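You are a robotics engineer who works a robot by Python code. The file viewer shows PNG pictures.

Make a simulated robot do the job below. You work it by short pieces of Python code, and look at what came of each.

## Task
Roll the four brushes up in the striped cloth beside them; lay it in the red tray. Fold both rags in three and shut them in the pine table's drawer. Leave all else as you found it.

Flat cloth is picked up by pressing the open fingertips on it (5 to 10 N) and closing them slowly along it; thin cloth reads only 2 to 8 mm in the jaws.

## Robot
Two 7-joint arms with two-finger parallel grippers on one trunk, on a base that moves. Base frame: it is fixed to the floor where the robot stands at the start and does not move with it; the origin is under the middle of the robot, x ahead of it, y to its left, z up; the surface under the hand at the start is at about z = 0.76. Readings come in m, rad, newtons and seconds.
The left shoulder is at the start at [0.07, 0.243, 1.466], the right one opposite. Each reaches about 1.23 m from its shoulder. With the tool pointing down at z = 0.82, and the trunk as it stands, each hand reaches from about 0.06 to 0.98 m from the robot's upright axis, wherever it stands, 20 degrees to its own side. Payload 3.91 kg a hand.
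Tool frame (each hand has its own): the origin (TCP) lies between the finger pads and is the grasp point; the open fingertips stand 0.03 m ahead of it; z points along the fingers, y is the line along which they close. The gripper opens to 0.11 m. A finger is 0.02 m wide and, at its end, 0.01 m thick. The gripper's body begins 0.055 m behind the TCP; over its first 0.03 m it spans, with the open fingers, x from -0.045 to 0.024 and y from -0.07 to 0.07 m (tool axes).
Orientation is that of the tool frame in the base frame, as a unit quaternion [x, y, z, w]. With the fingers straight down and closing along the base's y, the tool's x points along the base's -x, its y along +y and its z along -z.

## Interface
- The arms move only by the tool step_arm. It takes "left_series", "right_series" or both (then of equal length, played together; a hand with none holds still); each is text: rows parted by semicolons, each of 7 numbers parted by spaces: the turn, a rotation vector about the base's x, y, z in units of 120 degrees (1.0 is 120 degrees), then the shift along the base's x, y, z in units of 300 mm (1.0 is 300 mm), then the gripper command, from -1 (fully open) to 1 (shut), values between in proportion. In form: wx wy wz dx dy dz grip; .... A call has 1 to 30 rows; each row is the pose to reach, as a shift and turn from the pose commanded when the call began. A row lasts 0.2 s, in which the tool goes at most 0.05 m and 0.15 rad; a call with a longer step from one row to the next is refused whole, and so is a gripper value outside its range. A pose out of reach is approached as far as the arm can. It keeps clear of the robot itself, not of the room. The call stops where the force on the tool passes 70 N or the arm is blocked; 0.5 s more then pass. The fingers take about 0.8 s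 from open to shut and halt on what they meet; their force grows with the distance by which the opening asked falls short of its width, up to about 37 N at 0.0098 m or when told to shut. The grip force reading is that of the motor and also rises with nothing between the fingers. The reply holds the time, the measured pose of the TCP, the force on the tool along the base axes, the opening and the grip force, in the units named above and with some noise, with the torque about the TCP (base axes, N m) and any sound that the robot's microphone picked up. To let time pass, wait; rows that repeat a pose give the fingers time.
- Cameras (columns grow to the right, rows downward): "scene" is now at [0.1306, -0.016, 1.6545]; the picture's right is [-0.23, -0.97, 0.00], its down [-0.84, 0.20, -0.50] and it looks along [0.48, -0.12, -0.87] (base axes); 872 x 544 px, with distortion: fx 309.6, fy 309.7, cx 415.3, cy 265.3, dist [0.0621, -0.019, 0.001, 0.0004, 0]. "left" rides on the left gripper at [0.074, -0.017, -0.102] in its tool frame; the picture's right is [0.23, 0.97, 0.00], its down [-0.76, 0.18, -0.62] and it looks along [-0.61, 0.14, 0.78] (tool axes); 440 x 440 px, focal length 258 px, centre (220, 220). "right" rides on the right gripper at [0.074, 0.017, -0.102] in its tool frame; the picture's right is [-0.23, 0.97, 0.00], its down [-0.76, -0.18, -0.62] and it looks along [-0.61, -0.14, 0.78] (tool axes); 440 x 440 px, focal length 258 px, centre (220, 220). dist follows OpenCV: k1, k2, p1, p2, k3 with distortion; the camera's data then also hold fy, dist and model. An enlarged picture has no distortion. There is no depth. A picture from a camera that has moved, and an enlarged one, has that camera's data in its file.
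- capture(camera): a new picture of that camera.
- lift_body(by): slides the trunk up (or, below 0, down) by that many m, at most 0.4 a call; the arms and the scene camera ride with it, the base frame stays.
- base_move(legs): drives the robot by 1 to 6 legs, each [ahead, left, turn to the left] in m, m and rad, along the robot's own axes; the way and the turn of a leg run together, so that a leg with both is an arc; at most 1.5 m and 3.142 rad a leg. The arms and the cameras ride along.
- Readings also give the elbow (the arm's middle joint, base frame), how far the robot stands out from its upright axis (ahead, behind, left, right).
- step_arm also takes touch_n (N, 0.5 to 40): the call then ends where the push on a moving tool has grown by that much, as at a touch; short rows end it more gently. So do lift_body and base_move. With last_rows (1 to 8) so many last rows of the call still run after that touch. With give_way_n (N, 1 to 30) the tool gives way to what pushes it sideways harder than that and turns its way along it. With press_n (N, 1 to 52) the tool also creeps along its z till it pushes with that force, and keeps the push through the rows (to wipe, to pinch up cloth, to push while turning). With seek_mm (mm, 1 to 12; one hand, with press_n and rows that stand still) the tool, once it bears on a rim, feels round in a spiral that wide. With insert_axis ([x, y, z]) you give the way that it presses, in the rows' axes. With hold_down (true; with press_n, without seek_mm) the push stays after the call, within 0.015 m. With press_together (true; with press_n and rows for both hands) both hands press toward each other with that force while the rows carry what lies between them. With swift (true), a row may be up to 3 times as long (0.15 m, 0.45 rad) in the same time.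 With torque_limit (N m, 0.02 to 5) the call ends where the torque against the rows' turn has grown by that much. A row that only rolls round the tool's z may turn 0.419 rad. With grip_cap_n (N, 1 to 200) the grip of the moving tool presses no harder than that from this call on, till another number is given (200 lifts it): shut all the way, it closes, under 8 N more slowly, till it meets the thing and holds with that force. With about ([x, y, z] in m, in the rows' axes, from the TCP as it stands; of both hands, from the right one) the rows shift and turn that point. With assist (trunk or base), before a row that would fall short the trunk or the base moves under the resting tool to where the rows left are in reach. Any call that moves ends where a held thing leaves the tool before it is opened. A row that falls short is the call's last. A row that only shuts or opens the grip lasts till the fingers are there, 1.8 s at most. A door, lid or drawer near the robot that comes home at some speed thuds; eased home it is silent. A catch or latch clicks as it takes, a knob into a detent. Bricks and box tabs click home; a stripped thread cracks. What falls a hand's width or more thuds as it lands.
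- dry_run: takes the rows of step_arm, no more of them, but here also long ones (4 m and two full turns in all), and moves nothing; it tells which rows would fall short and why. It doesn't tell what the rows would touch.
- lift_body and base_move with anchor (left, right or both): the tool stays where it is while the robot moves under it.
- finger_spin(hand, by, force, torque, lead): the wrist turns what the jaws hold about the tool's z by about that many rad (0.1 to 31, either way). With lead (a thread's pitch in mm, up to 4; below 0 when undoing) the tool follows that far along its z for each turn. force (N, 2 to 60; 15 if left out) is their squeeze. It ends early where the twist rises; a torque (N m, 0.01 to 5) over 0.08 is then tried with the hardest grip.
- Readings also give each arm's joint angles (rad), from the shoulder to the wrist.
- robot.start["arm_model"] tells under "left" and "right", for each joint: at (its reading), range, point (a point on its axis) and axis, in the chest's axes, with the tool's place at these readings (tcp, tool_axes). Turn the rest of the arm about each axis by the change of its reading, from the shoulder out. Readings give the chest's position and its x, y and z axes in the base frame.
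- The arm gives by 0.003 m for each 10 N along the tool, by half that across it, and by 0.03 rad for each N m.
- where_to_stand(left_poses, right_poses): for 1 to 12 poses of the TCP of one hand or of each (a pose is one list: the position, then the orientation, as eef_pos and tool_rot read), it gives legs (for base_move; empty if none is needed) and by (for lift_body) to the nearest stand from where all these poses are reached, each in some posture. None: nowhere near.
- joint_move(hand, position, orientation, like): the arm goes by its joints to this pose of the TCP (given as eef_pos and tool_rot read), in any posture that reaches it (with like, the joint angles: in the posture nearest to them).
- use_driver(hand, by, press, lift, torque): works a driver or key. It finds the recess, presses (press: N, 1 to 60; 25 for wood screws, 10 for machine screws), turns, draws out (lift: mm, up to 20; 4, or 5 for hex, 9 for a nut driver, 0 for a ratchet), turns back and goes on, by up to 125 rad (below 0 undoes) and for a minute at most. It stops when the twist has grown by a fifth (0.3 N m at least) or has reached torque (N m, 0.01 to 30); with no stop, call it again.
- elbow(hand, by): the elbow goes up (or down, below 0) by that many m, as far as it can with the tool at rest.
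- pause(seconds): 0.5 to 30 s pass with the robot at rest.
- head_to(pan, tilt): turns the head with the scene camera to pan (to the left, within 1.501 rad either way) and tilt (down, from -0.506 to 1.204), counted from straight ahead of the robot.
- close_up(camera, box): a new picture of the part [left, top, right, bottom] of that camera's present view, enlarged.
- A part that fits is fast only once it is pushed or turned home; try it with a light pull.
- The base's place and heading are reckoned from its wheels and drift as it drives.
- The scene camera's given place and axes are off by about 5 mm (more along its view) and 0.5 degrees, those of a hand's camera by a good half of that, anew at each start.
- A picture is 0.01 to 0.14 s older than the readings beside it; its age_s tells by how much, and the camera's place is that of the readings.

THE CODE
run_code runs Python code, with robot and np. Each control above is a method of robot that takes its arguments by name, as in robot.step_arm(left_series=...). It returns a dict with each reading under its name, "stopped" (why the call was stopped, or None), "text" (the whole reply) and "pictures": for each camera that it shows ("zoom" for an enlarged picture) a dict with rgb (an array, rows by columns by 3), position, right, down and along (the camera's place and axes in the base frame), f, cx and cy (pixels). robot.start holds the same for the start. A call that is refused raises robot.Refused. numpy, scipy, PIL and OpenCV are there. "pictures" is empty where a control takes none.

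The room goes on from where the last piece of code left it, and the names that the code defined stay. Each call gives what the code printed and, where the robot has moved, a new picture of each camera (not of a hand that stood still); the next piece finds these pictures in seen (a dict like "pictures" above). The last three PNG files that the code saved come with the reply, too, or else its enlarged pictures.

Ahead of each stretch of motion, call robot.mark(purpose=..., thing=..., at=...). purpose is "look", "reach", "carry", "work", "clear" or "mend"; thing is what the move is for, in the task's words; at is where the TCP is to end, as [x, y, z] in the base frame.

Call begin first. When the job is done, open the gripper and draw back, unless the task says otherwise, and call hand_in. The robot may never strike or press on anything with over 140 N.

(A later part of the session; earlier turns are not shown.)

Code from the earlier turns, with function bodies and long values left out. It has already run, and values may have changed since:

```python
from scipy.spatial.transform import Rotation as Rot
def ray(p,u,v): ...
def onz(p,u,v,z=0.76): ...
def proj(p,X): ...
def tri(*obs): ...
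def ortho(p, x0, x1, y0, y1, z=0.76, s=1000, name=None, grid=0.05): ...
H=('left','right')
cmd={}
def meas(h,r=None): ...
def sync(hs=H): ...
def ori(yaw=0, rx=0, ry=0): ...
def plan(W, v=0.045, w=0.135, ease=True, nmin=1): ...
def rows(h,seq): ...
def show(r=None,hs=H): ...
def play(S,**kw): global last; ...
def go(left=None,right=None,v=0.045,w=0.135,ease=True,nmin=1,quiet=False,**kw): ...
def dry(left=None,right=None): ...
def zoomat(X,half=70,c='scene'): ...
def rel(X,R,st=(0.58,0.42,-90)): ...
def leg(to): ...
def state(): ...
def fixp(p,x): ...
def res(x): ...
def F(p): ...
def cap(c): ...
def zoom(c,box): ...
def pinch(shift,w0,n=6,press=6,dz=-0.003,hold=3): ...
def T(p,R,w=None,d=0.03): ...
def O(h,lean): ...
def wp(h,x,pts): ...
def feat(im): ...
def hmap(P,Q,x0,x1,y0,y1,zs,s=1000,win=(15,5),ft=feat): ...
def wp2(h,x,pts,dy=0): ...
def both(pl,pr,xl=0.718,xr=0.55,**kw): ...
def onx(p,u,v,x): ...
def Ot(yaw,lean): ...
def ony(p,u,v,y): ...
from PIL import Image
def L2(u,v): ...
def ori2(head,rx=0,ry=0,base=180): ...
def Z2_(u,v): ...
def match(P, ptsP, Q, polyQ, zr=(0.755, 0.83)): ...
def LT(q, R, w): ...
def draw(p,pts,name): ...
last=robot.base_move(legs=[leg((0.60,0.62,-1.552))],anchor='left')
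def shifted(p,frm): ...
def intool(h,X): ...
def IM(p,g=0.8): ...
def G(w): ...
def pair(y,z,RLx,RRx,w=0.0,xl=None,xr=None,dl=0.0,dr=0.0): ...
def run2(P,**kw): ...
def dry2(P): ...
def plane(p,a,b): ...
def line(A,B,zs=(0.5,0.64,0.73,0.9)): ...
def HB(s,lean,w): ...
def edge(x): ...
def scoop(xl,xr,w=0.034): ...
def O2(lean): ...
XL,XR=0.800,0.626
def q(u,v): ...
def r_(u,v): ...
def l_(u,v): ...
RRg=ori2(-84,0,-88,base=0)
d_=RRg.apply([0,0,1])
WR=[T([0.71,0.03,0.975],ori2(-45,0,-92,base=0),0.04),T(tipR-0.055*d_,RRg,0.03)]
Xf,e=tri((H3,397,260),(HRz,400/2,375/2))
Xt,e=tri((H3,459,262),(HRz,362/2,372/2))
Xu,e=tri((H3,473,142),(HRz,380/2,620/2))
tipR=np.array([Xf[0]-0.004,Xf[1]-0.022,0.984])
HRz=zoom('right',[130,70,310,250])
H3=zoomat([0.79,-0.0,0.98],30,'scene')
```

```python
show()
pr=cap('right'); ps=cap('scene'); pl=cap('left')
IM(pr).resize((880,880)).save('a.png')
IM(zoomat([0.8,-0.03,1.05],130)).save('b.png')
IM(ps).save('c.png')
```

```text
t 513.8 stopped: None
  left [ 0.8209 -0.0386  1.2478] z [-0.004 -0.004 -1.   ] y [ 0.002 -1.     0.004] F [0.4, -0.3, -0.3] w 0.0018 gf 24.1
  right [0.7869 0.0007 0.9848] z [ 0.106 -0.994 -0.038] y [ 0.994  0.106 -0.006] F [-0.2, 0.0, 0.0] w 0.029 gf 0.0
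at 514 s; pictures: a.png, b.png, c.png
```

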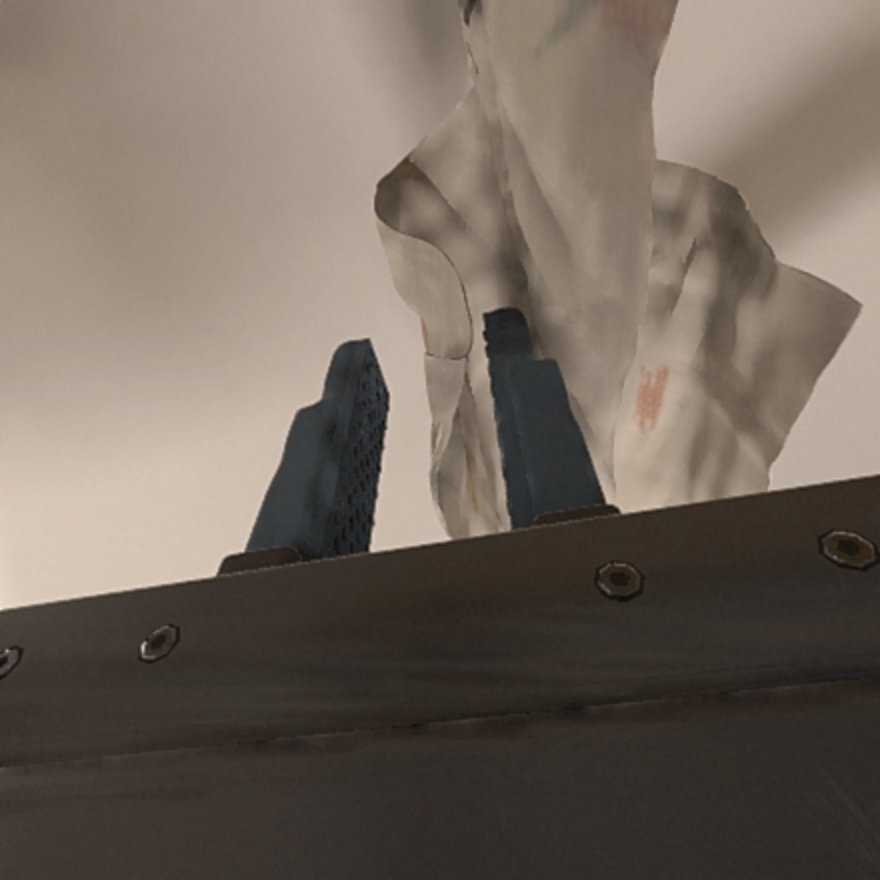

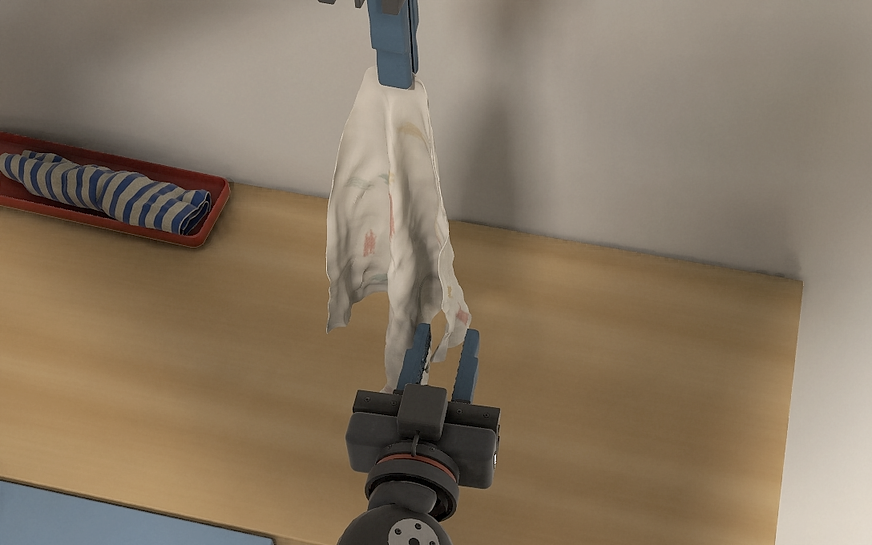

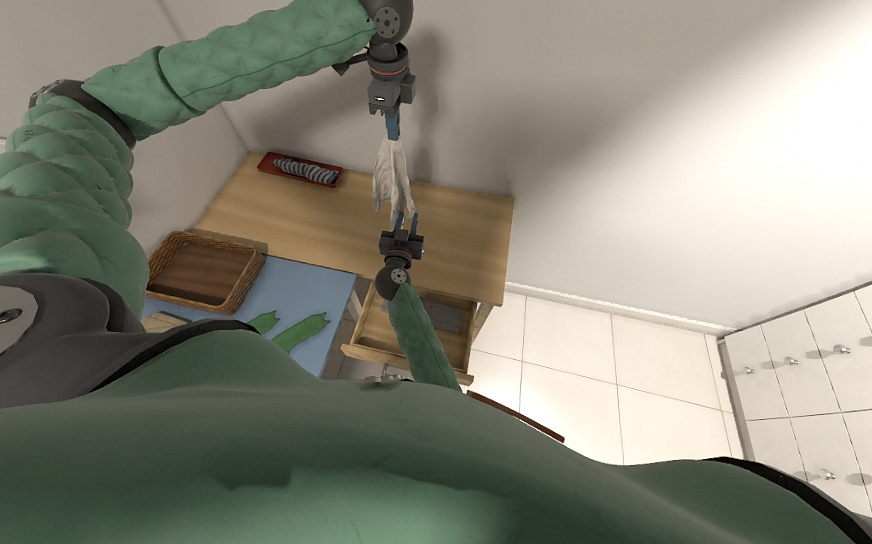

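```python
robot.mark(purpose='reach',thing='white rag (second corner)',at=[float(x) for x in T(tipR,RRg)[0]])
go(right=[T(tipR,RRg,0.0)],nmin=3)
IM(cap('right')).resize((880,880)).save('a.png')
IM(zoomat([0.8,-0.03,1.02],90)).save('b.png')
print(last['right_joint_pos'] if 'right_joint_pos' in last else [k for k in last])
```

```text
t 524.5 stopped: None
  right [0.7864 0.0004 0.9847] z [ 0.105 -0.994 -0.035] y [ 0.994  0.105 -0.005] F [-0.1, 0.1, 0.1] w 0.0025 gf 9.0
['stopped', 'text', 'time_s', 'left_eef_pos', 'left_tool_rot', 'left_contact_force', 'left_mean force', 'left_torque', 'left_grip_width', 'left_grasp_force', 'left_joint angles', 'left_elbow', 'right_eef_pos', 'right_tool_rot', 'right_contact_force', 'right_mean force', 'right_torque', 'right_grip_width', 'right_grasp_force', 'right_joint angles', 'right_elbow', "right joints allow a turn about the tool's z of", 'trunk travel left (down, up)', 'robot x, y, heading', 'stands out', 'chest position', 'chest axes', 'head pan, tilt', 'stops so far', 'pictures']
at 525 s; pictures: scene, right, a.png, b.png
```

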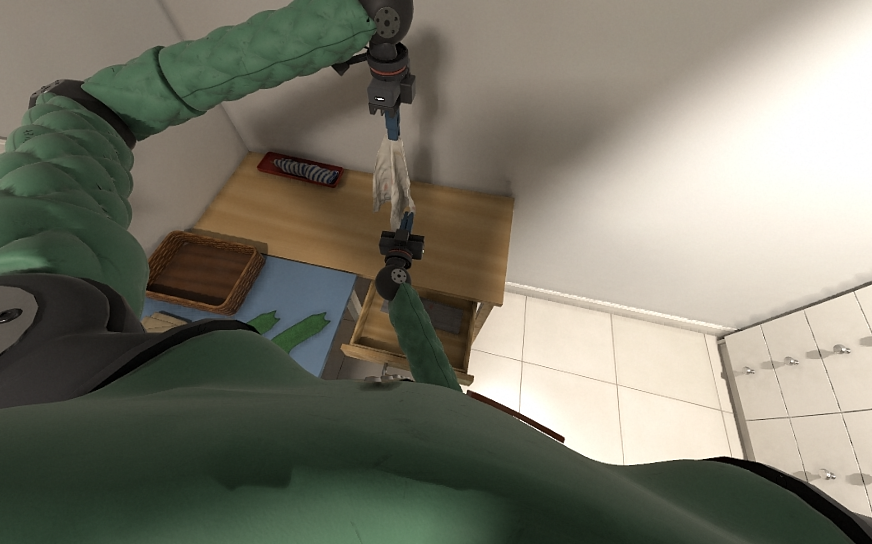

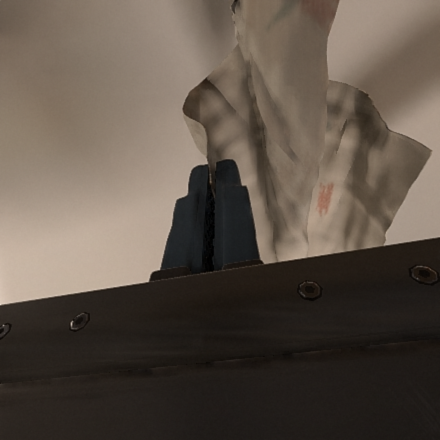

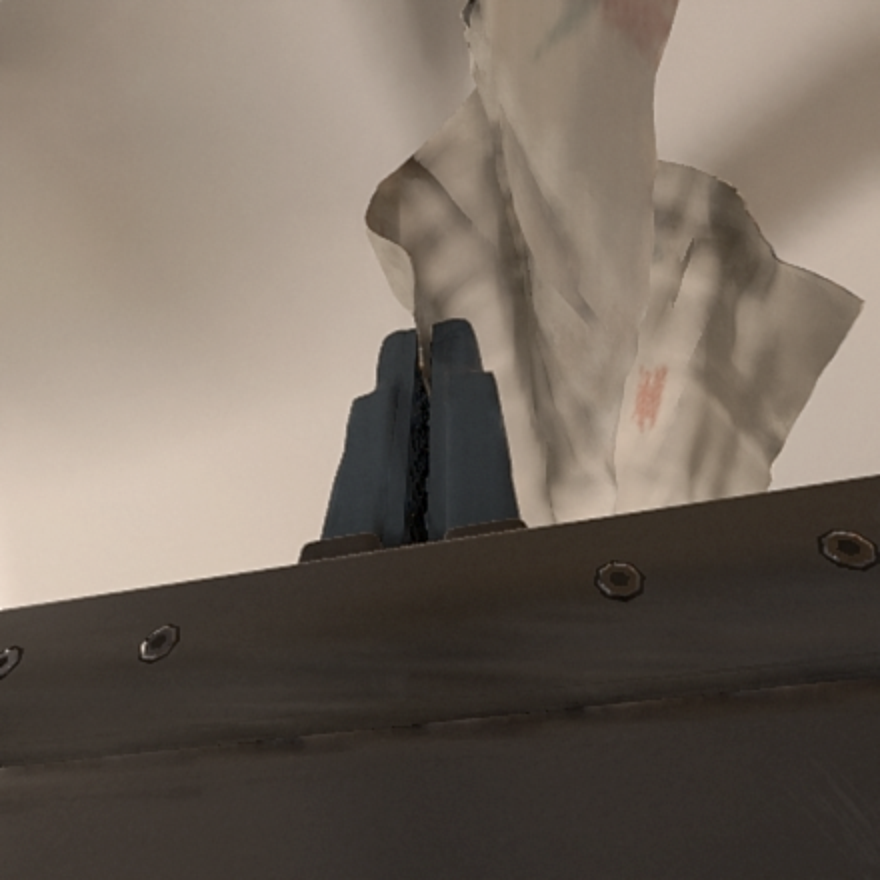

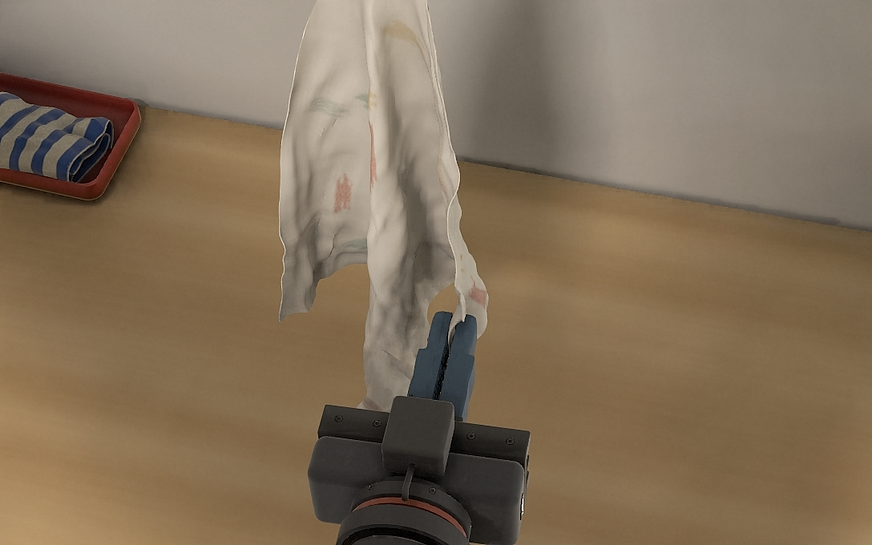

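```python
print(last['right_joint angles'],last['left_joint angles'])
RL1=ori2(0,-15,28); RR1=ori2(0,-15,-12,base=0)
from scipy.spatial.transform import Slerp
def mid(Ra,Rb,t): return Slerp([0,1],Rot.concatenate([Ra,Rb]))(t)
RL0=cmd['left'][1]
Lp=[T([0.825,-0.05,1.17],mid(RL0,RL1,0.5),0.0),T([0.832,-0.06,1.09],RL1,0.0)]
Rp=[T([0.68,-0.045,1.035],mid(RRg,RR1,0.5),0.0),T([0.595,-0.065,1.09],RR1,0.0)]
dry(left=Lp,right=Rp)
```

```text
[-0.105, -0.105, -0.724, 1.787, 1.752, 0.639, -1.96] [1.171, 0.881, -1.134, 2.112, 1.405, -1.798, -0.431]
14 rows: right hand would fall short: row 6, 7, 8, 9, 10, 11, 12, 13, 14 (row 6: joint 5 at its end (1 is at the shoulder); short by 0.016 m and 0.105 rad; another posture of the arm reaches the last pose; with assist the robot looks for a place from which the rows are in reach)
at 525 s; pictures: scene
```

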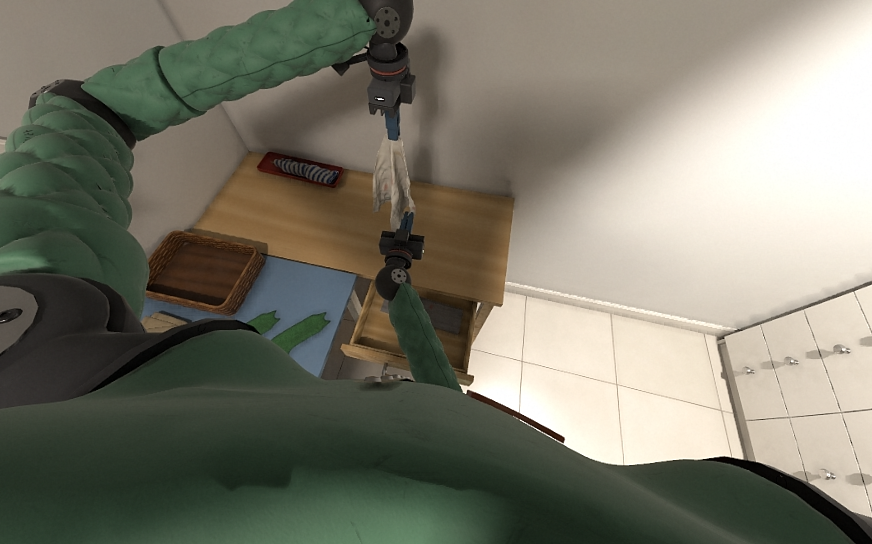

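```python
am=robot.start['arm_model']
def FK(h,q,r=None):
    r=r or last; m=am[h]
    Rr=Rot.identity(); t=np.zeros(3); pts=[]
    for i in range(7):
        p=np.array(m['point'][i]); a=np.array(m['axis'][i]); a=a/np.linalg.norm(a)
        pts.append(Rr.apply(p)+t)
        Ri=Rot.from_rotvec(a*(q[i]-m['at'][i]))
        t=Rr.apply(p-Ri.apply(p))+t; Rr=Rr*Ri
    tcp=Rr.apply(m['tcp'])+t; Rt=Rr*Rot.from_matrix(np.array(m['tool_axes']).T)
    C=Rot.from_matrix(np.array(r['chest axes']).T); c=np.array(r['chest position'])
    return C.apply(tcp)+c, C*Rt, C.apply(np.array(pts))+c
for h in H:
    p,R,pts=FK(h,last[h+'_joint angles']); print(h,p.round(4),meas(h)[0],(R*meas(h)[1].inv()).magnitude(),pts[3].round(3),last[h+'_elbow'])
from scipy.optimize import least_squares
def IK(h,p,R,q0,wq=0.01):
    rg=np.array(am[h]['range']); q0=np.clip(np.array(q0,float),rg[:,0]+1e-3,rg[:,1]-1e-3)
    def f(q):
        pp,RR,_=FK(h,q); return np.r_[(pp-p)*3,(RR*R.inv()).as_rotvec(),wq*(q-q0)]
    s=least_squares(f,q0,bounds=(rg[:,0],rg[:,1])); return s.x,np.linalg.norm(s.fun[:6])
q=np.array(last['right_joint angles'])
pe,Re,_=Rp[-1]
for q0 in ([0.08,0.12,0,1.8,0.13,-1.87,0.03],[0.08,0.12,0,1.8,0.13,-1.87,-1.5],[0.5,0.6,-0.8,1.9,1.2,-1.6,-1.5],[0.5,0.6,-0.8,1.9,-1.2,1.6,1.5],q):
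    s,e=IK('right',pe,Re,q0); print(s.round(2),round(e,4),FK('right',s)[2][3].round(2))
```

```text
left [ 0.8201 -0.0277  1.2545] [ 0.8209 -0.0385  1.2479] 0.007781182393508939 [1.248 0.211 1.334] [1.243, 0.209, 1.336]
right [0.7859 0.0084 0.9904] [0.7864 0.0004 0.9847] 0.00928379201535307 [0.44  0.572 0.931] [0.437, 0.57, 0.93]
[ 0.43  0.18 -0.51  2.04  0.46 -1.96 -0.84] 0.0001 [0.28 0.29 0.99]
[ 0.37  0.07 -0.42  2.04  0.33 -2.01 -0.98] 0.0004 [0.34 0.31 0.98]
[ 0.57  0.37 -0.72  2.04  0.66 -1.82 -0.62] 0.0001 [0.19 0.24 1.05]
[ 0.66  0.45 -0.83  2.04 -2.39  1.74  2.62] 0.0002 [0.15 0.21 1.09]
[ 0.71  0.5  -0.9   2.04  0.79 -1.69 -0.47] 0.0004 [0.13 0.2  1.11]
at 525 s; pictures: none, as the robot has not moved
```

```python
q0=np.array(last['right_joint angles'])
p0f,R0f,_=FK('right',q0); dp=cmd['right'][0]-p0f; dR=cmd['right'][1]*R0f.inv()
q1,e=IK('right',pe-dp,dR.inv()*Re,[0.55,0.35,-0.72,2.0,0.7,-1.8,-0.65]); print(q1.round(2),e)
tipL0=cmd['left'][0]+0.03*cmd['left'][1].apply([0,0,1])
tipL1=np.array([0.832,-0.06,1.09])
Rp=[];Lp=[]
for t in np.linspace(0,1,13)[1:]:
    q=q0+(q1-q0)*t; p,R,pts=FK('right',q); p=p+dp; R=dR*R
    tip=p+0.03*R.apply([0,0,1]); tl=tipL0+(tipL1-tipL0)*t
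    print(round(t,2),tip.round(3),'z',R.apply([0,0,1]).round(2),'x',R.apply([1,0,0]).round(2),round(np.linalg.norm(tip-tl),3),q[4:].round(2))
    Rp.append((p,R,0.0)); Lp.append(T(tl,mid(RL0,RL1,t),0.0))
dry(left=Lp,right=Rp)
```

```text
[ 0.57  0.37 -0.72  2.07  0.65 -1.84 -0.61] 1.1025682298607282e-05
0.08 [ 0.81  -0.043  1.039] z [ 0.28 -0.95  0.14] x [ 0.03 -0.14 -0.99] 0.17 [ 1.66  0.43 -1.85]
0.17 [ 0.83  -0.044  1.084] z [ 0.46 -0.85  0.27] x [ 0.05 -0.27 -0.96] 0.114 [ 1.57  0.23 -1.74]
0.25 [ 0.849 -0.036  1.115] z [ 0.63 -0.71  0.32] x [ 0.07 -0.36 -0.93] 0.077 [ 1.48  0.02 -1.62]
0.33 [ 0.864 -0.023  1.132] z [ 0.78 -0.55  0.29] x [ 0.05 -0.41 -0.91] 0.064 [ 1.39 -0.19 -1.51]
0.42 [ 0.87  -0.01   1.134] z [ 0.9  -0.4   0.19] x [ 0.   -0.43 -0.9 ] 0.067 [ 1.29 -0.39 -1.4 ]
0.5 [ 0.866 -0.001  1.125] z [ 0.96 -0.27  0.04] x [-0.09 -0.44 -0.89] 0.07 [ 1.2  -0.6  -1.29]
0.58 [0.849 0.002 1.109] z [ 0.97 -0.18 -0.16] x [-0.23 -0.44 -0.87] 0.068 [ 1.11 -0.8  -1.17]
0.67 [ 0.82  -0.003  1.091] z [ 0.92 -0.14 -0.37] x [-0.4  -0.43 -0.81] 0.066 [ 1.02 -1.01 -1.06]
0.75 [ 0.778 -0.015  1.076] z [ 0.81 -0.14 -0.58] x [-0.58 -0.39 -0.72] 0.08 [ 0.93 -1.22 -0.95]
0.83 [ 0.724 -0.032  1.069] z [ 0.64 -0.16 -0.75] x [-0.75 -0.32 -0.58] 0.117 [ 0.84 -1.42 -0.84]
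0.92 [ 0.662 -0.05   1.073] z [ 0.44 -0.21 -0.87] x [-0.89 -0.21 -0.4 ] 0.171 [ 0.75 -1.63 -0.73]
1.0 [ 0.595 -0.065  1.09 ] z [ 0.21 -0.25 -0.94] x [-0.98 -0.05 -0.2 ] 0.237 [ 0.65 -1.84 -0.61]
21 rows: right hand would fall short: row 18, 19, 20, 21 (row 18: joint 3, 5 at its end (1 is at the shoulder); short by 0.034 m and 0.175 rad; another posture of the arm reaches the last pose; with assist the robot looks for a place from which the rows are in reach)
at 525 s; pictures: scene
```

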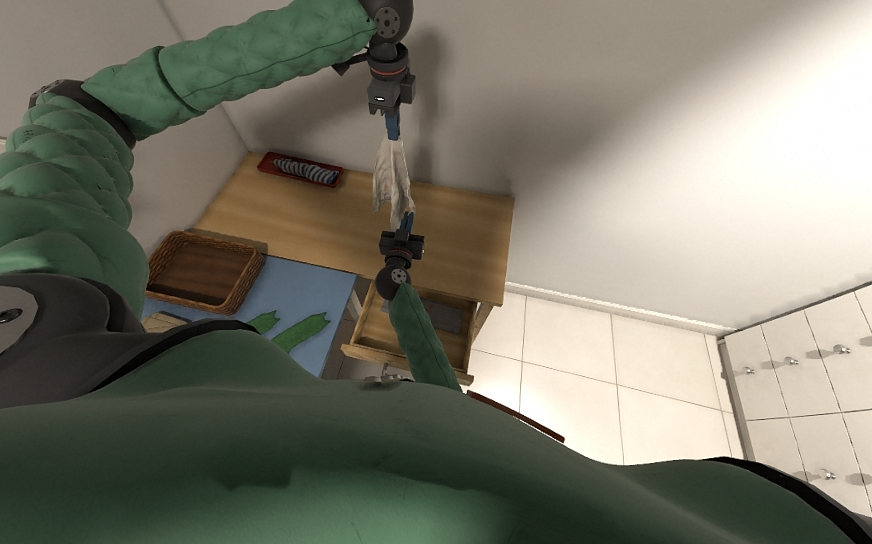

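```python
qm0=q0+(q1-q0)*0.5
_,Rm,_=FK('right',qm0)
def Rzx(z,x):
    z=np.array(z,float); z/=np.linalg.norm(z); x=np.array(x,float); x-=z*(x@z); x/=np.linalg.norm(x)
    return Rot.from_matrix(np.array([x,np.cross(z,x),z]).T)
for z,x,tip in (((0.72,-0.62,-0.3),(-0.4,0,-0.9),(0.70,-0.045,1.04)),((0.65,-0.6,-0.45),(-0.6,0,-0.8),(0.69,-0.045,1.05))):
    Rm=Rzx(z,x); pm=T(tip,Rm)[0]
    qm,e=IK('right',pm-dp,dR.inv()*Rm,[0.2,0.1,-0.72,1.9,1.1,-0.7,-1.3]); print(qm.round(2),e,FK('right',qm)[2][3].round(2))
    for t in np.linspace(0,1,7)[1:]:
        q=q0+(qm-q0)*t; p,R,pts=FK('right',q); p=p+dp; R=dR*R
        tp=p+0.03*R.apply([0,0,1])
        print('  ',round(t,2),tp.round(3),'z',R.apply([0,0,1]).round(2),'x',R.apply([1,0,0]).round(2),round(np.linalg.norm(tp-tipL0),3),q[4:].round(2))
```

```text
[-0.05 -0.01 -0.35  2.07  0.6  -0.9  -0.86] 0.00015652228974469647 [0.38 0.54 0.92]
   0.17 [ 0.786 -0.044  1.045] z [ 0.25 -0.95  0.17] x [ 0.04 -0.16 -0.99] 0.178 [ 1.56  0.38 -1.78]
   0.33 [ 0.785 -0.045  1.086] z [ 0.42 -0.87  0.28] x [ 0.06 -0.28 -0.96] 0.139 [ 1.37  0.12 -1.59]
   0.5 [ 0.784 -0.042  1.103] z [ 0.58 -0.77  0.27] x [ 0.02 -0.32 -0.95] 0.123 [ 1.18 -0.13 -1.41]
   0.67 [ 0.774 -0.039  1.096] z [ 0.71 -0.69  0.15] x [-0.07 -0.28 -0.96] 0.132 [ 0.98 -0.39 -1.23]
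   0.83 [ 0.747 -0.041  1.072] z [ 0.77 -0.64 -0.05] x [-0.22 -0.18 -0.96] 0.165 [ 0.79 -0.65 -1.05]
   1.0 [ 0.7   -0.045  1.04 ] z [ 0.72 -0.62 -0.3 ] x [-0.39 -0.01 -0.92] 0.216 [ 0.6  -0.9  -0.86]
[ 0.01  0.02 -0.39  2.12  0.43 -1.09 -0.81] 0.00017166420384427016 [0.36 0.5  0.93]
   0.17 [ 0.792 -0.042  1.058] z [ 0.28 -0.94  0.2 ] x [ 0.03 -0.2  -0.98] 0.164 [ 1.53  0.35 -1.77]
   0.33 [ 0.8   -0.039  1.105] z [ 0.48 -0.82  0.31] x [ 0.03 -0.33 -0.94] 0.117 [ 1.31  0.06 -1.58]
   0.5 [ 0.803 -0.032  1.12 ] z [ 0.66 -0.7   0.26] x [-0.04 -0.38 -0.93] 0.101 [ 1.09 -0.22 -1.39]
   0.67 [ 0.791 -0.029  1.108] z [ 0.78 -0.62  0.08] x [-0.17 -0.34 -0.92] 0.116 [ 0.87 -0.51 -1.2 ]
   0.83 [ 0.755 -0.035  1.08 ] z [ 0.78 -0.59 -0.18] x [-0.38 -0.22 -0.9 ] 0.154 [ 0.65 -0.8  -1.  ]
   1.0 [ 0.69  -0.045  1.05 ] z [ 0.66 -0.6  -0.45] x [-0.58 -0.02 -0.81] 0.214 [ 0.43 -1.09 -0.81]
at 525 s; pictures: none, as the robot has not moved
```

```python
Rm=Rzx((0.70,-0.62,-0.33),(-0.45,0,-0.9)); pm=T((0.685,-0.048,1.06),Rm)[0]
qm,e=IK('right',pm-dp,dR.inv()*Rm,[0.2,0.15,-0.72,1.9,1.0,-0.8,-1.2]); print(qm.round(2),e,FK('right',qm)[2][3].round(2))
mx=0
for t in np.linspace(0,1,9)[1:]:
    q=q0+(qm-q0)*t; p,R,pts=FK('right',q); tp=p+dp+0.03*(dR*R).apply([0,0,1]); mx=max(mx,np.linalg.norm(tp-tipL0)); print(tp.round(3))
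print('max dist',mx)
if mx<0.235:
    robot.mark(purpose='work',thing='white rag (spread it between both hands)',at=[float(x) for x in pe])
    last=robot.joint_move(hand='right',position=[float(x) for x in pm],orientation=[float(x) for x in Rm.as_quat()],like=[float(x) for x in qm])
    sync(['right']); show(); print(last['right_joint angles'])
    Lp=[T(tipL1,RL1,0.0)]; Rp=[T([0.595,-0.065,1.09],RR1,0.0)]
    dry(left=Lp,right=Rp)
```

```text
[-0.02  0.03 -0.36  2.11  0.56 -0.95 -0.79] 0.00013492527072452056 [0.36 0.52 0.92]
[ 0.785 -0.042  1.036]
[ 0.784 -0.046  1.077]
[ 0.784 -0.044  1.104]
[ 0.782 -0.04   1.115]
[ 0.775 -0.038  1.113]
[ 0.757 -0.038  1.101]
[ 0.728 -0.042  1.081]
[ 0.685 -0.048  1.06 ]
max dist 0.20950915038874074
Traceback (most recent call last):
  File "code206", line 9, in <module>
    last=robot.joint_move(hand='right',position=[float(x) for x in pm],orientation=[float(x) for x in Rm.as_quat()],like=[float(x) for x in qm])
Refused: it found no way there; nothing moved
at 525 s; pictures: scene
```

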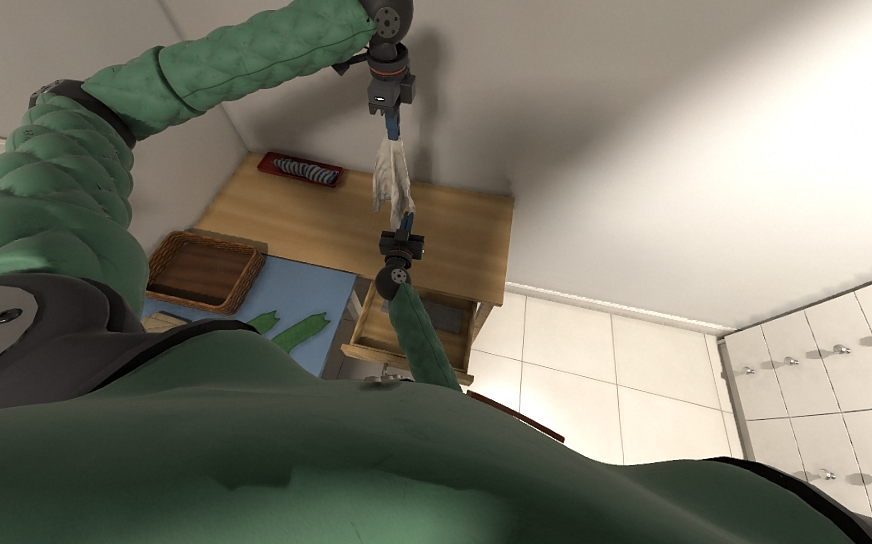

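```python
def dtext(left=None,right=None):
    W={h:x for h,x in (('left',left),('right',right)) if x is not None}
    S=plan(W); N=len(next(iter(S.values())))
    idx=np.unique(np.linspace(0,N-1,min(N,30)).round().astype(int))
    return N,robot.dry_run(**{h+'_series':rows(h,[s[i] for i in idx]) for h,s in S.items()})['text']
for zz in (-0.1,0.0,0.1,0.2,0.3):
  for hx in (0.65,0.85):
    Ra=Rzx((hx,-np.sqrt(1-hx*hx),zz),(0,0,-1))
    Rb=Rzx((0.70,-0.55,-0.40),(-0.5,0,-0.9))
    Rp=[T((0.74,-0.04,1.02),Ra,0.0),T((0.67,-0.05,1.06),Rb,0.0),T([0.595,-0.065,1.09],RR1,0.0)]
    print(zz,hx,dtext(right=Rp))
```

```text
-0.1 0.65 (18, 'right hand would fall short: row 13, 14, 15, 16, 17, 18 (row 13: joint 3, 5 at its end (1 is at the shoulder); short by 0.006 m and 0.087 rad; another posture of the arm reaches the last pose; with assist the robot looks for a place from which the rows are in reach)')
-0.1 0.85 (27, 'right hand would fall short: row 20, 21, 22, 23, 24, 25, 26, 27 (row 20: joint 3, 5 at its end (1 is at the shoulder); short by 0.009 m and 0.105 rad; another posture of the arm reaches the last pose; with assist the robot looks for a place from which the rows are in reach)')
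0.0 0.65 (19, 'right hand would fall short: row 14, 15, 16, 17, 18, 19 (row 14: joint 3, 5 at its end (1 is at the shoulder); short by 0.011 m and 0.122 rad; another posture of the arm reaches the last pose; with assist the robot looks for a place from which the rows are in reach)')
0.0 0.85 (27, 'right hand would fall short: row 20, 21, 22, 23, 24, 25, 26, 27 (row 20: joint 3, 5 at its end (1 is at the shoulder); short by 0.009 m and 0.105 rad; another posture of the arm reaches the last pose; with assist the robot looks for a place from which the rows are in reach)')
0.1 0.65 (20, 'right hand would fall short: row 15, 16, 17, 18, 19, 20 (row 15: joint 3, 5 at its end (1 is at the shoulder); short by 0.011 m and 0.14 rad; another posture of the arm reaches the last pose; with assist the robot looks for a place from which the rows are in reach)')
0.1 0.85 (28, 'every row is in reach')
0.2 0.65 (22, 'right hand would fall short: row 16, 17, 18, 19, 20, 21, 22 (row 16: joint 3, 5 at its end (1 is at the shoulder); short by 0.005 m and 0.07 rad; another posture of the arm reaches the last pose; with assist the robot looks for a place from which the rows are in reach)')
0.2 0.85 (30, 'every row is in reach')
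0.3 0.65 (24, 'right hand would fall short: row 18, 19, 20, 21, 22, 23, 24 (row 18: joint 3, 5 at its end (1 is at the shoulder); short by 0.005 m and 0.087 rad; another posture of the arm reaches the last pose; with assist the robot looks for a place from which the rows are in reach)')
0.3 0.85 (32, 'every row is in reach')
at 525 s; pictures: scene
```

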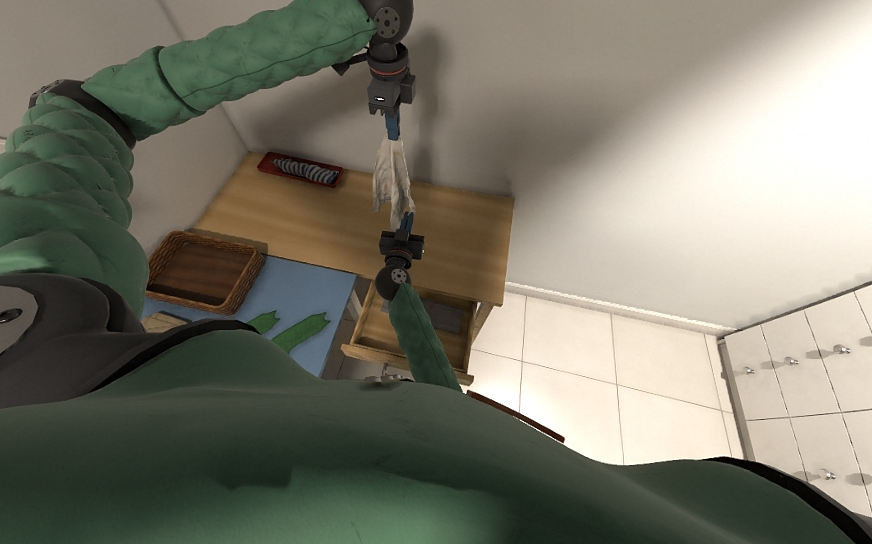

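```python
Ra=Rzx((0.85,-0.527,0.17),(0,0,-1)); Rb=Rzx((0.72,-0.52,-0.40),(-0.5,0,-0.9))
Rp=[T((0.735,-0.04,1.025),Ra,0.0),T((0.67,-0.05,1.06),Rb,0.0)]
Lp=[T(tipL0+(tipL1-tipL0)*0.25,mid(RL0,RL1,0.25),0.0),T(tipL0+(tipL1-tipL0)*0.55,mid(RL0,RL1,0.55),0.0)]
print(dtext(left=Lp+[T(tipL1,RL1,0.0)],right=Rp+[T([0.595,-0.065,1.09],RR1,0.0)]))
robot.mark(purpose='work',thing='white rag (spread it between both hands)',at=[float(x) for x in pe])
go(left=Lp,right=Rp,touch_n=None) if False else go(left=Lp,right=Rp)
print(last['right_joint angles']); state()
print(dtext(left=[T(tipL1,RL1,0.0)],right=[T([0.595,-0.065,1.09],RR1,0.0)]))
IM(zoomat([0.75,-0.05,1.02],130)).save('b.png')
```

```text
(29, 'every row is in reach')
t 529.8 stopped: None
  left [ 0.8357 -0.0454  1.1744] z [-0.267 -0.14  -0.953] y [-0.012 -0.989  0.149] F [0.3, -0.4, -0.4] w 0.0018 gf 23.7
  right [ 0.6485 -0.0349  1.0722] z [ 0.743 -0.529 -0.41 ] y [ 0.461  0.849 -0.26 ] F [0.1, 0.1, 0.0] w 0.0025 gf 9.3
[1.361, 0.681, -2.012, 2.112, 2.854, 0.579, -1.787]
  robot x, y, heading [0.5973, 0.6091, -1.553]
  left_elbow [1.286, 0.285, 1.303]
  right_elbow [0.049, 0.106, 1.359]
  stands out [0.71, 0.27, 0.78, 0.65]
  trunk travel left (down, up) [-0.91, 0.03]
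(8, 'right hand would fall short: row 4, 5, 6, 7, 8 (row 4: joint 3, 5 at its end (1 is at the shoulder); short by 0.012 m and 0.175 rad; another posture of the arm reaches the last pose; with assist the robot looks for a place from which the rows are in reach)')
at 530 s; pictures: scene, right, left, b.png
```

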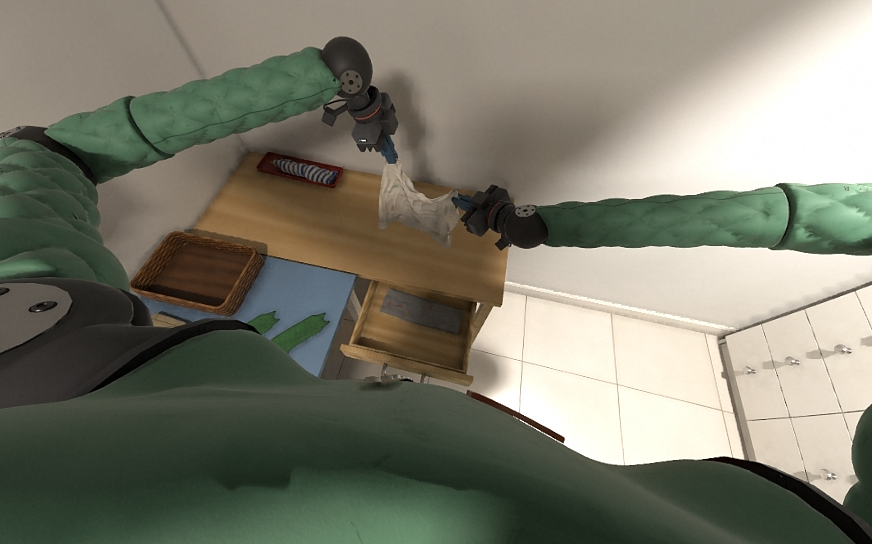

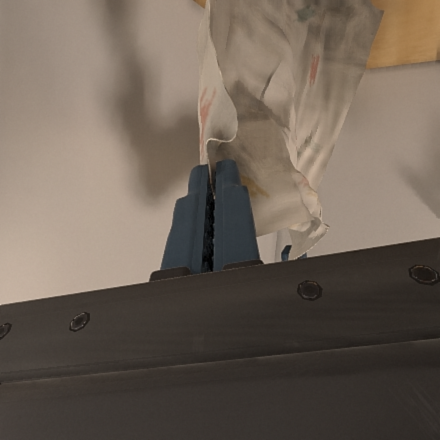

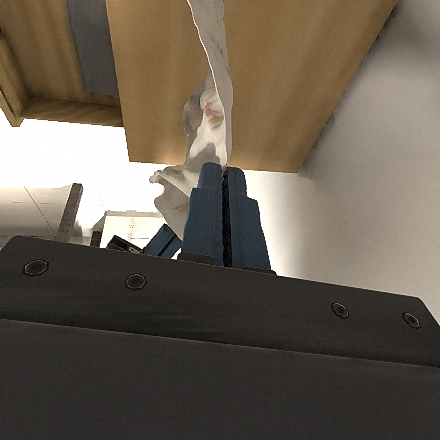

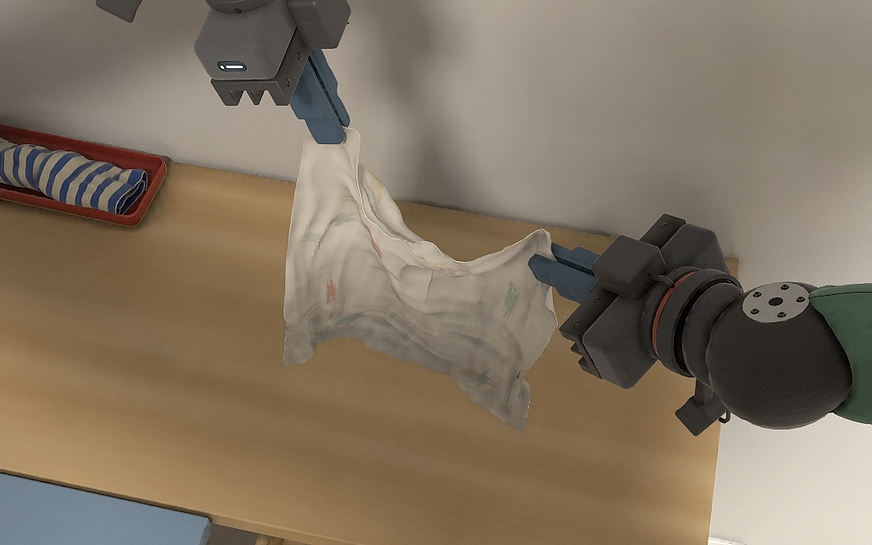

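```python
q0=np.array(last['right_joint angles'])
p0f,R0f,_=FK('right',q0); dp=cmd['right'][0]-p0f; dR=cmd['right'][1]*R0f.inv(); print(dp)
tipL0=cmd['left'][0]+0.03*cmd['left'][1].apply([0,0,1]); print(tipL0)
def jpath(q0,q1,n=11):
    out=[]
    for t in np.linspace(0,1,n)[1:]:
        p,R,pts=FK('right',q0+(q1-q0)*t); R=dR*R; out.append((p+dp+0.03*R.apply([0,0,1]),R,pts))
    return out
for tipE,RE in (((0.63,-0.05,1.09),RR1),((0.67,-0.05,1.06),Rb),((0.65,-0.05,1.08),mid(Rb,RR1,0.5))):
  for g in ([0.7,0.5,-0.9,2.04,0.8,-1.6,-0.5],[1.0,0.65,-1.3,2.1,1.1,-1.2,-0.1],[1.36,0.68,-2.0,2.1,1.6,-1.0,0.2],[1.36,0.68,-2.0,2.1,-0.3,-0.58,1.35],[0.2,0.1,-0.5,2.1,0.6,-1.3,-0.9]):
    qq,e=IK('right',T(tipE,RE)[0]-dp,dR.inv()*RE,g)
    P=jpath(q0,qq); d=[np.linalg.norm(a-tipL0) for a,_,_ in P]
    tp=np.array([a for a,_,_ in P])
    print(tipE,qq.round(2),round(e,3),'dist',round(min(d),3),round(max(d),3),'box',tp.min(0).round(2),tp.max(0).round(2))
```

```text
[-0.0007 -0.0086 -0.0052]
[ 0.8266 -0.051   1.1485]
(0.63, -0.05, 1.09) [ 0.73  0.45 -0.95  2.08  0.76 -1.73 -0.41] 0.0 dist 0.105 0.205 box [ 0.63 -0.05  1.09] [0.8  0.12 1.16]
(0.63, -0.05, 1.09) [ 1.13  0.59 -1.41  2.08  0.97 -1.42 -0.15] 0.0 dist 0.11 0.205 box [ 0.63 -0.05  1.08] [0.76 0.09 1.14]
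(0.63, -0.05, 1.09) [ 1.6   0.55 -1.94  2.08  1.12 -1.04  0.08] 0.0 dist 0.118 0.205 box [ 0.63 -0.05  1.08] [0.74 0.07 1.12]
(0.63, -0.05, 1.09) [ 1.78  0.47 -2.15  2.08  1.16 -0.87  0.18] 0.0 dist 0.118 0.205 box [ 0.63 -0.05  1.08] [0.74 0.06 1.12]
(0.63, -0.05, 1.09) [ 0.45  0.18 -0.61  2.08  0.46 -1.96 -0.75] 0.0 dist 0.083 0.205 box [ 0.63 -0.05  1.09] [0.85 0.15 1.19]
(0.67, -0.05, 1.06) [ 0.22  0.41 -0.64  2.11  0.62 -0.85 -0.41] 0.0 dist 0.088 0.18 box [ 0.67 -0.05  1.06] [0.82 0.08 1.2 ]
(0.67, -0.05, 1.06) [ 0.49  0.63 -1.    2.11  0.47 -0.66  0.03] 0.0 dist 0.104 0.18 box [ 0.67 -0.05  1.06] [0.77 0.06 1.15]
(0.67, -0.05, 1.06) [ 0.73  0.72 -1.28  2.11  0.29 -0.58  0.38] 0.0 dist 0.115 0.18 box [ 0.67 -0.05  1.06] [0.75 0.06 1.13]
(0.67, -0.05, 1.06) [ 1.36  0.68 -2.01  2.11 -0.29 -0.58  1.35] 0.0 dist 0.135 0.209 box [ 0.67 -0.05  1.02] [0.72 0.07 1.1 ]
(0.67, -0.05, 1.06) [ 0.03  0.06 -0.34  2.11  0.65 -1.1  -0.82] 0.0 dist 0.073 0.219 box [ 0.67 -0.05  1.06] [0.88 0.12 1.28]
(0.65, -0.05, 1.08) [ 0.5   0.48 -0.8   2.14  0.67 -1.31 -0.36] 0.0 dist 0.1 0.189 box [ 0.65 -0.05  1.08] [0.81 0.11 1.18]
(0.65, -0.05, 1.08) [ 0.89  0.68 -1.26  2.14  0.73 -1.04 -0.02] 0.0 dist 0.112 0.189 box [ 0.65 -0.05  1.08] [0.76 0.08 1.14]
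(0.65, -0.05, 1.08) [ 1.3   0.7  -1.73  2.14  0.7  -0.82  0.3 ] 0.0 dist 0.124 0.189 box [ 0.65 -0.05  1.07] [0.73 0.06 1.12]
(0.65, -0.05, 1.08) [ 1.9   0.4  -2.44  2.14  0.24 -0.5   1.23] 0.0 dist 0.124 0.201 box [ 0.65 -0.05  1.05] [0.73 0.07 1.11]
(0.65, -0.05, 1.08) [ 0.24  0.14 -0.45  2.14  0.51 -1.56 -0.73] 0.0 dist 0.089 0.221 box [ 0.65 -0.05  1.08] [0.87 0.15 1.24]
at 530 s; pictures: none, as the robot has not moved
```

```python
pE=T((0.62,-0.055,1.10),RR1)[0]
qq,e=IK('right',pE-dp,dR.inv()*RR1,[1.13,0.59,-1.41,2.08,0.97,-1.42,-0.15]); print(qq.round(2),e)
d=[np.linalg.norm(a-tipL0) for a,_,_ in jpath(q0,qq)]; print(np.round(d,3))
last=robot.joint_move(hand='right',position=[float(x) for x in pE],orientation=[float(x) for x in RR1.as_quat()],like=[float(x) for x in qq])
sync(['right']); show(); print(last['right_joint angles']); state()
IM(zoomat([0.72,-0.05,1.02],130)).save('b.png')
```

```text
[ 1.14  0.61 -1.4   2.08  0.99 -1.42 -0.16] 4.2409958131583525e-06
[0.129 0.11  0.121 0.141 0.156 0.165 0.167 0.171 0.184 0.212]
Traceback (most recent call last):
  File "code210", line 4, in <module>
    last=robot.joint_move(hand='right',position=[float(x) for x in pE],orientation=[float(x) for x in RR1.as_quat()],like=[float(x) for x in qq])
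Refused: it found no way there; nothing moved
at 531 s; pictures: scene
```

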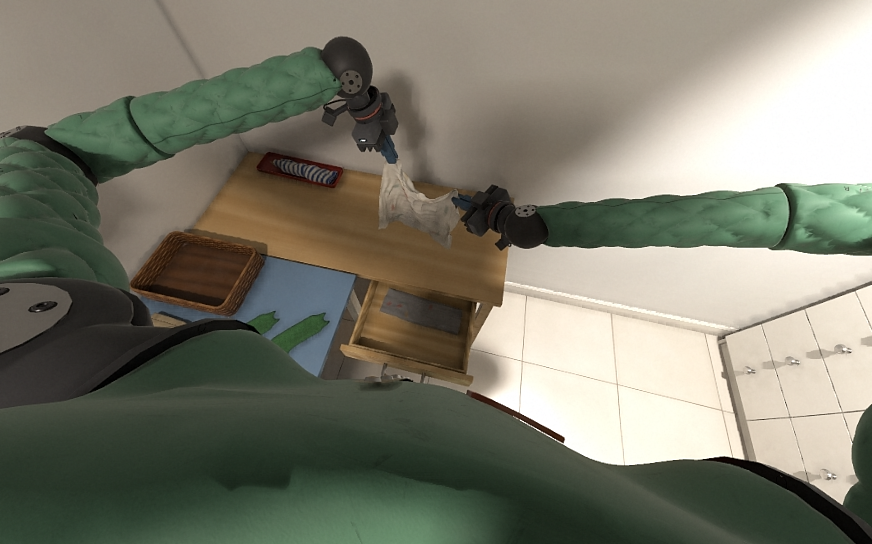

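```python
qa=q0.copy(); qa[5]=-0.42
qb,e=IK('right',pE-dp,dR.inv()*RR1,[1.45,0.62,-1.85,2.1,1.1,-1.1,0.05]); print(qb.round(2),e)
P1=jpath(q0,qa,5); P2=jpath(qa,qb,6)
tl=np.array([0.815,0.0,1.13])
for a,R,pts in P1+P2: print(a.round(3),'z',R.apply([0,0,1]).round(2),'x',R.apply([1,0,0]).round(2),round(np.linalg.norm(a-tl),3),round(np.linalg.norm(a-tipL0),3))
Rp=[T(a,R,0.0) for a,R,_ in P1+P2]
print(dtext(right=Rp[:4])); print(dtext(right=Rp))
```

```text
[ 1.51  0.6  -1.82  2.08  1.11 -1.13  0.01] 9.747610522434776e-06
[ 0.695 -0.001  1.059] z [ 0.85 -0.31 -0.41] x [-0.44 -0.02 -0.9 ] 0.139 0.167
[0.709 0.052 1.064] z [ 0.92 -0.07 -0.39] x [-0.39 -0.03 -0.92] 0.135 0.178
[0.71  0.105 1.074] z [ 0.92  0.17 -0.35] x [-0.35 -0.03 -0.94] 0.159 0.209
[0.698 0.157 1.088] z [ 0.87  0.41 -0.28] x [-0.3  -0.01 -0.95] 0.2 0.252
[0.687 0.163 1.089] z [ 0.76  0.51 -0.41] x [-0.42 -0.1  -0.9 ] 0.211 0.262
[0.669 0.146 1.076] z [ 0.61  0.51 -0.61] x [-0.6  -0.2  -0.77] 0.214 0.263
[0.649 0.101 1.063] z [ 0.46  0.36 -0.81] x [-0.78 -0.27 -0.57] 0.205 0.249
[0.632 0.03  1.067] z [ 0.32  0.09 -0.94] x [-0.91 -0.23 -0.34] 0.196 0.226
[ 0.62  -0.055  1.1  ] z [ 0.21 -0.25 -0.94] x [-0.98 -0.05 -0.2 ] 0.205 0.212
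(9, 'every row is in reach')
(20, 'every row is in reach')
at 531 s; pictures: scene
```

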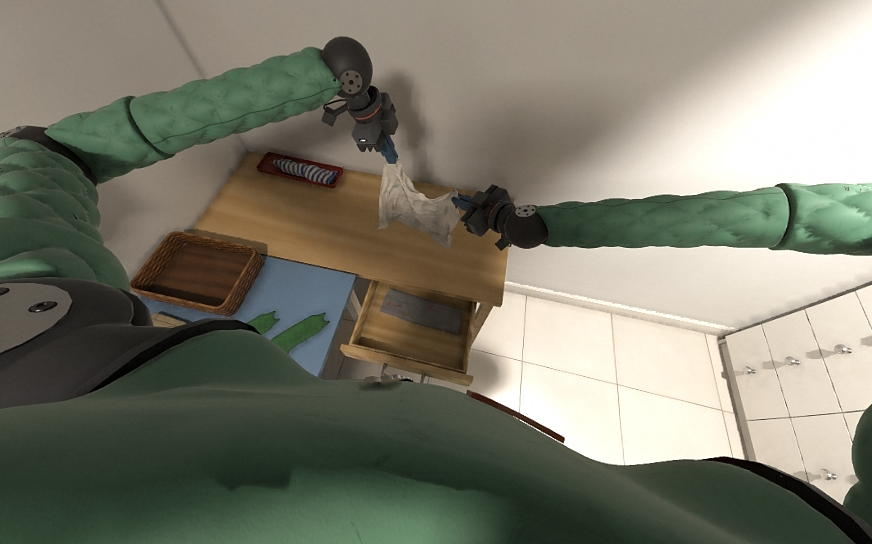

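```python
RLc=cmd['left'][1]
Lp=[T(tipL0+(tl-tipL0)*t,mid(RLc,RL1,t*0.7),0.0) for t in (0.3,0.6,0.85,1.0)]
go(left=Lp,right=Rp[:4])
print(last['right_joint angles']); state()
print(dtext(right=Rp[4:]))
```

```text
t 533.6 stopped: None
  left [0.8279 0.0067 1.154 ] z [-0.411 -0.204 -0.888] y [-0.001 -0.975  0.224] F [0.3, -0.4, -0.2] w 0.0018 gf 23.4
  right [0.6726 0.1444 1.0969] z [ 0.87   0.406 -0.279] y [-0.392  0.914  0.108] F [0.2, 0.4, -0.2] w 0.0025 gf 8.9
[1.148, 0.735, -1.761, 2.112, 2.433, -0.506, -1.417]
  robot x, y, heading [0.5973, 0.6091, -1.553]
  left_elbow [1.314, 0.341, 1.301]
  right_elbow [0.028, 0.149, 1.284]
  stands out [0.66, 0.27, 0.8, 0.66]
  trunk travel left (down, up) [-0.91, 0.03]
(12, 'every row is in reach')
at 534 s; pictures: scene, right, left
```

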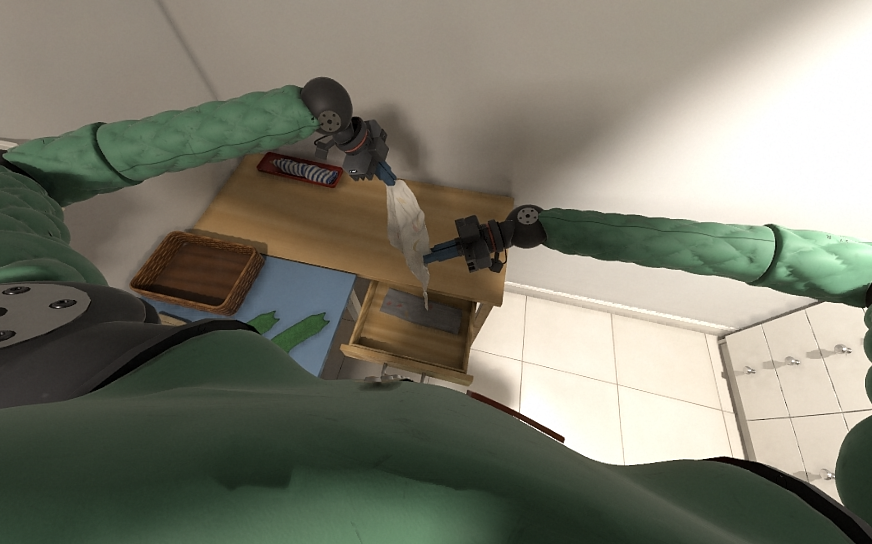

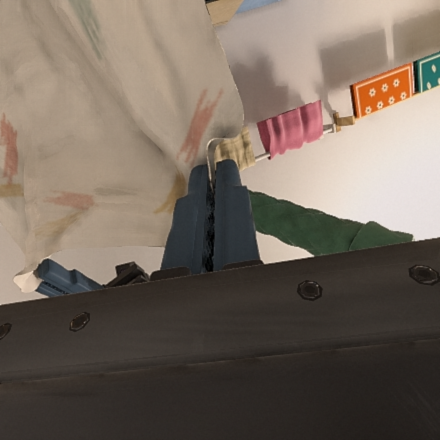

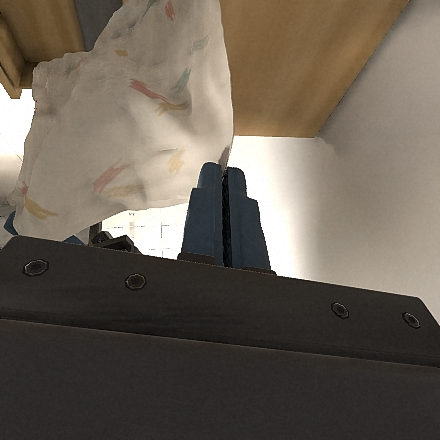

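```python
tl2=np.array([0.832,-0.065,1.09]); RLc=cmd['left'][1]
R2=[T(P2[1][0]+[0,-0.02,0.01],P2[1][1],0.0),T(P2[2][0]+[0,-0.03,0.02],P2[2][1],0.0),T(P2[3][0]+[-0.005,-0.03,0.02],P2[3][1],0.0),T([0.603,-0.073,1.09],RR1,0.0)]
L2=[T(tl+(tl2-tl)*t,mid(RLc,RL1,t),0.0) for t in (0.15,0.4,0.7,1.0)]
print(dtext(left=L2,right=R2))
go(left=L2,right=R2)
print(last['right_joint angles'],last['left_joint angles']); state()
IM(zoomat([0.72,-0.06,1.0],110)).save('b.png')
```

```text
(12, 'every row is in reach')
t 538.6 stopped: None
  left [ 0.8469 -0.0566  1.1129] z [-0.47  -0.229 -0.852] y [ 0.009 -0.967  0.255] F [0.1, -0.3, -0.1] w 0.0018 gf 23.4
  right [ 0.5965 -0.0659  1.1179] z [ 0.213 -0.253 -0.944] y [-0.     0.966 -0.259] F [0.1, 0.3, -0.2] w 0.0025 gf 8.7
[1.813, 0.506, -2.19, 2.054, 1.19, -0.822, 0.117] [0.817, 1.072, -1.047, 2.091, 1.319, -1.058, -0.756]
  robot x, y, heading [0.5973, 0.6091, -1.553]
  left_elbow [1.304, 0.334, 1.282]
  right_elbow [0.128, 0.058, 1.561]
  stands out [0.72, 0.27, 0.8, 0.57]
  trunk travel left (down, up) [-0.91, 0.03]
at 539 s; pictures: scene, right, left, b.png
```

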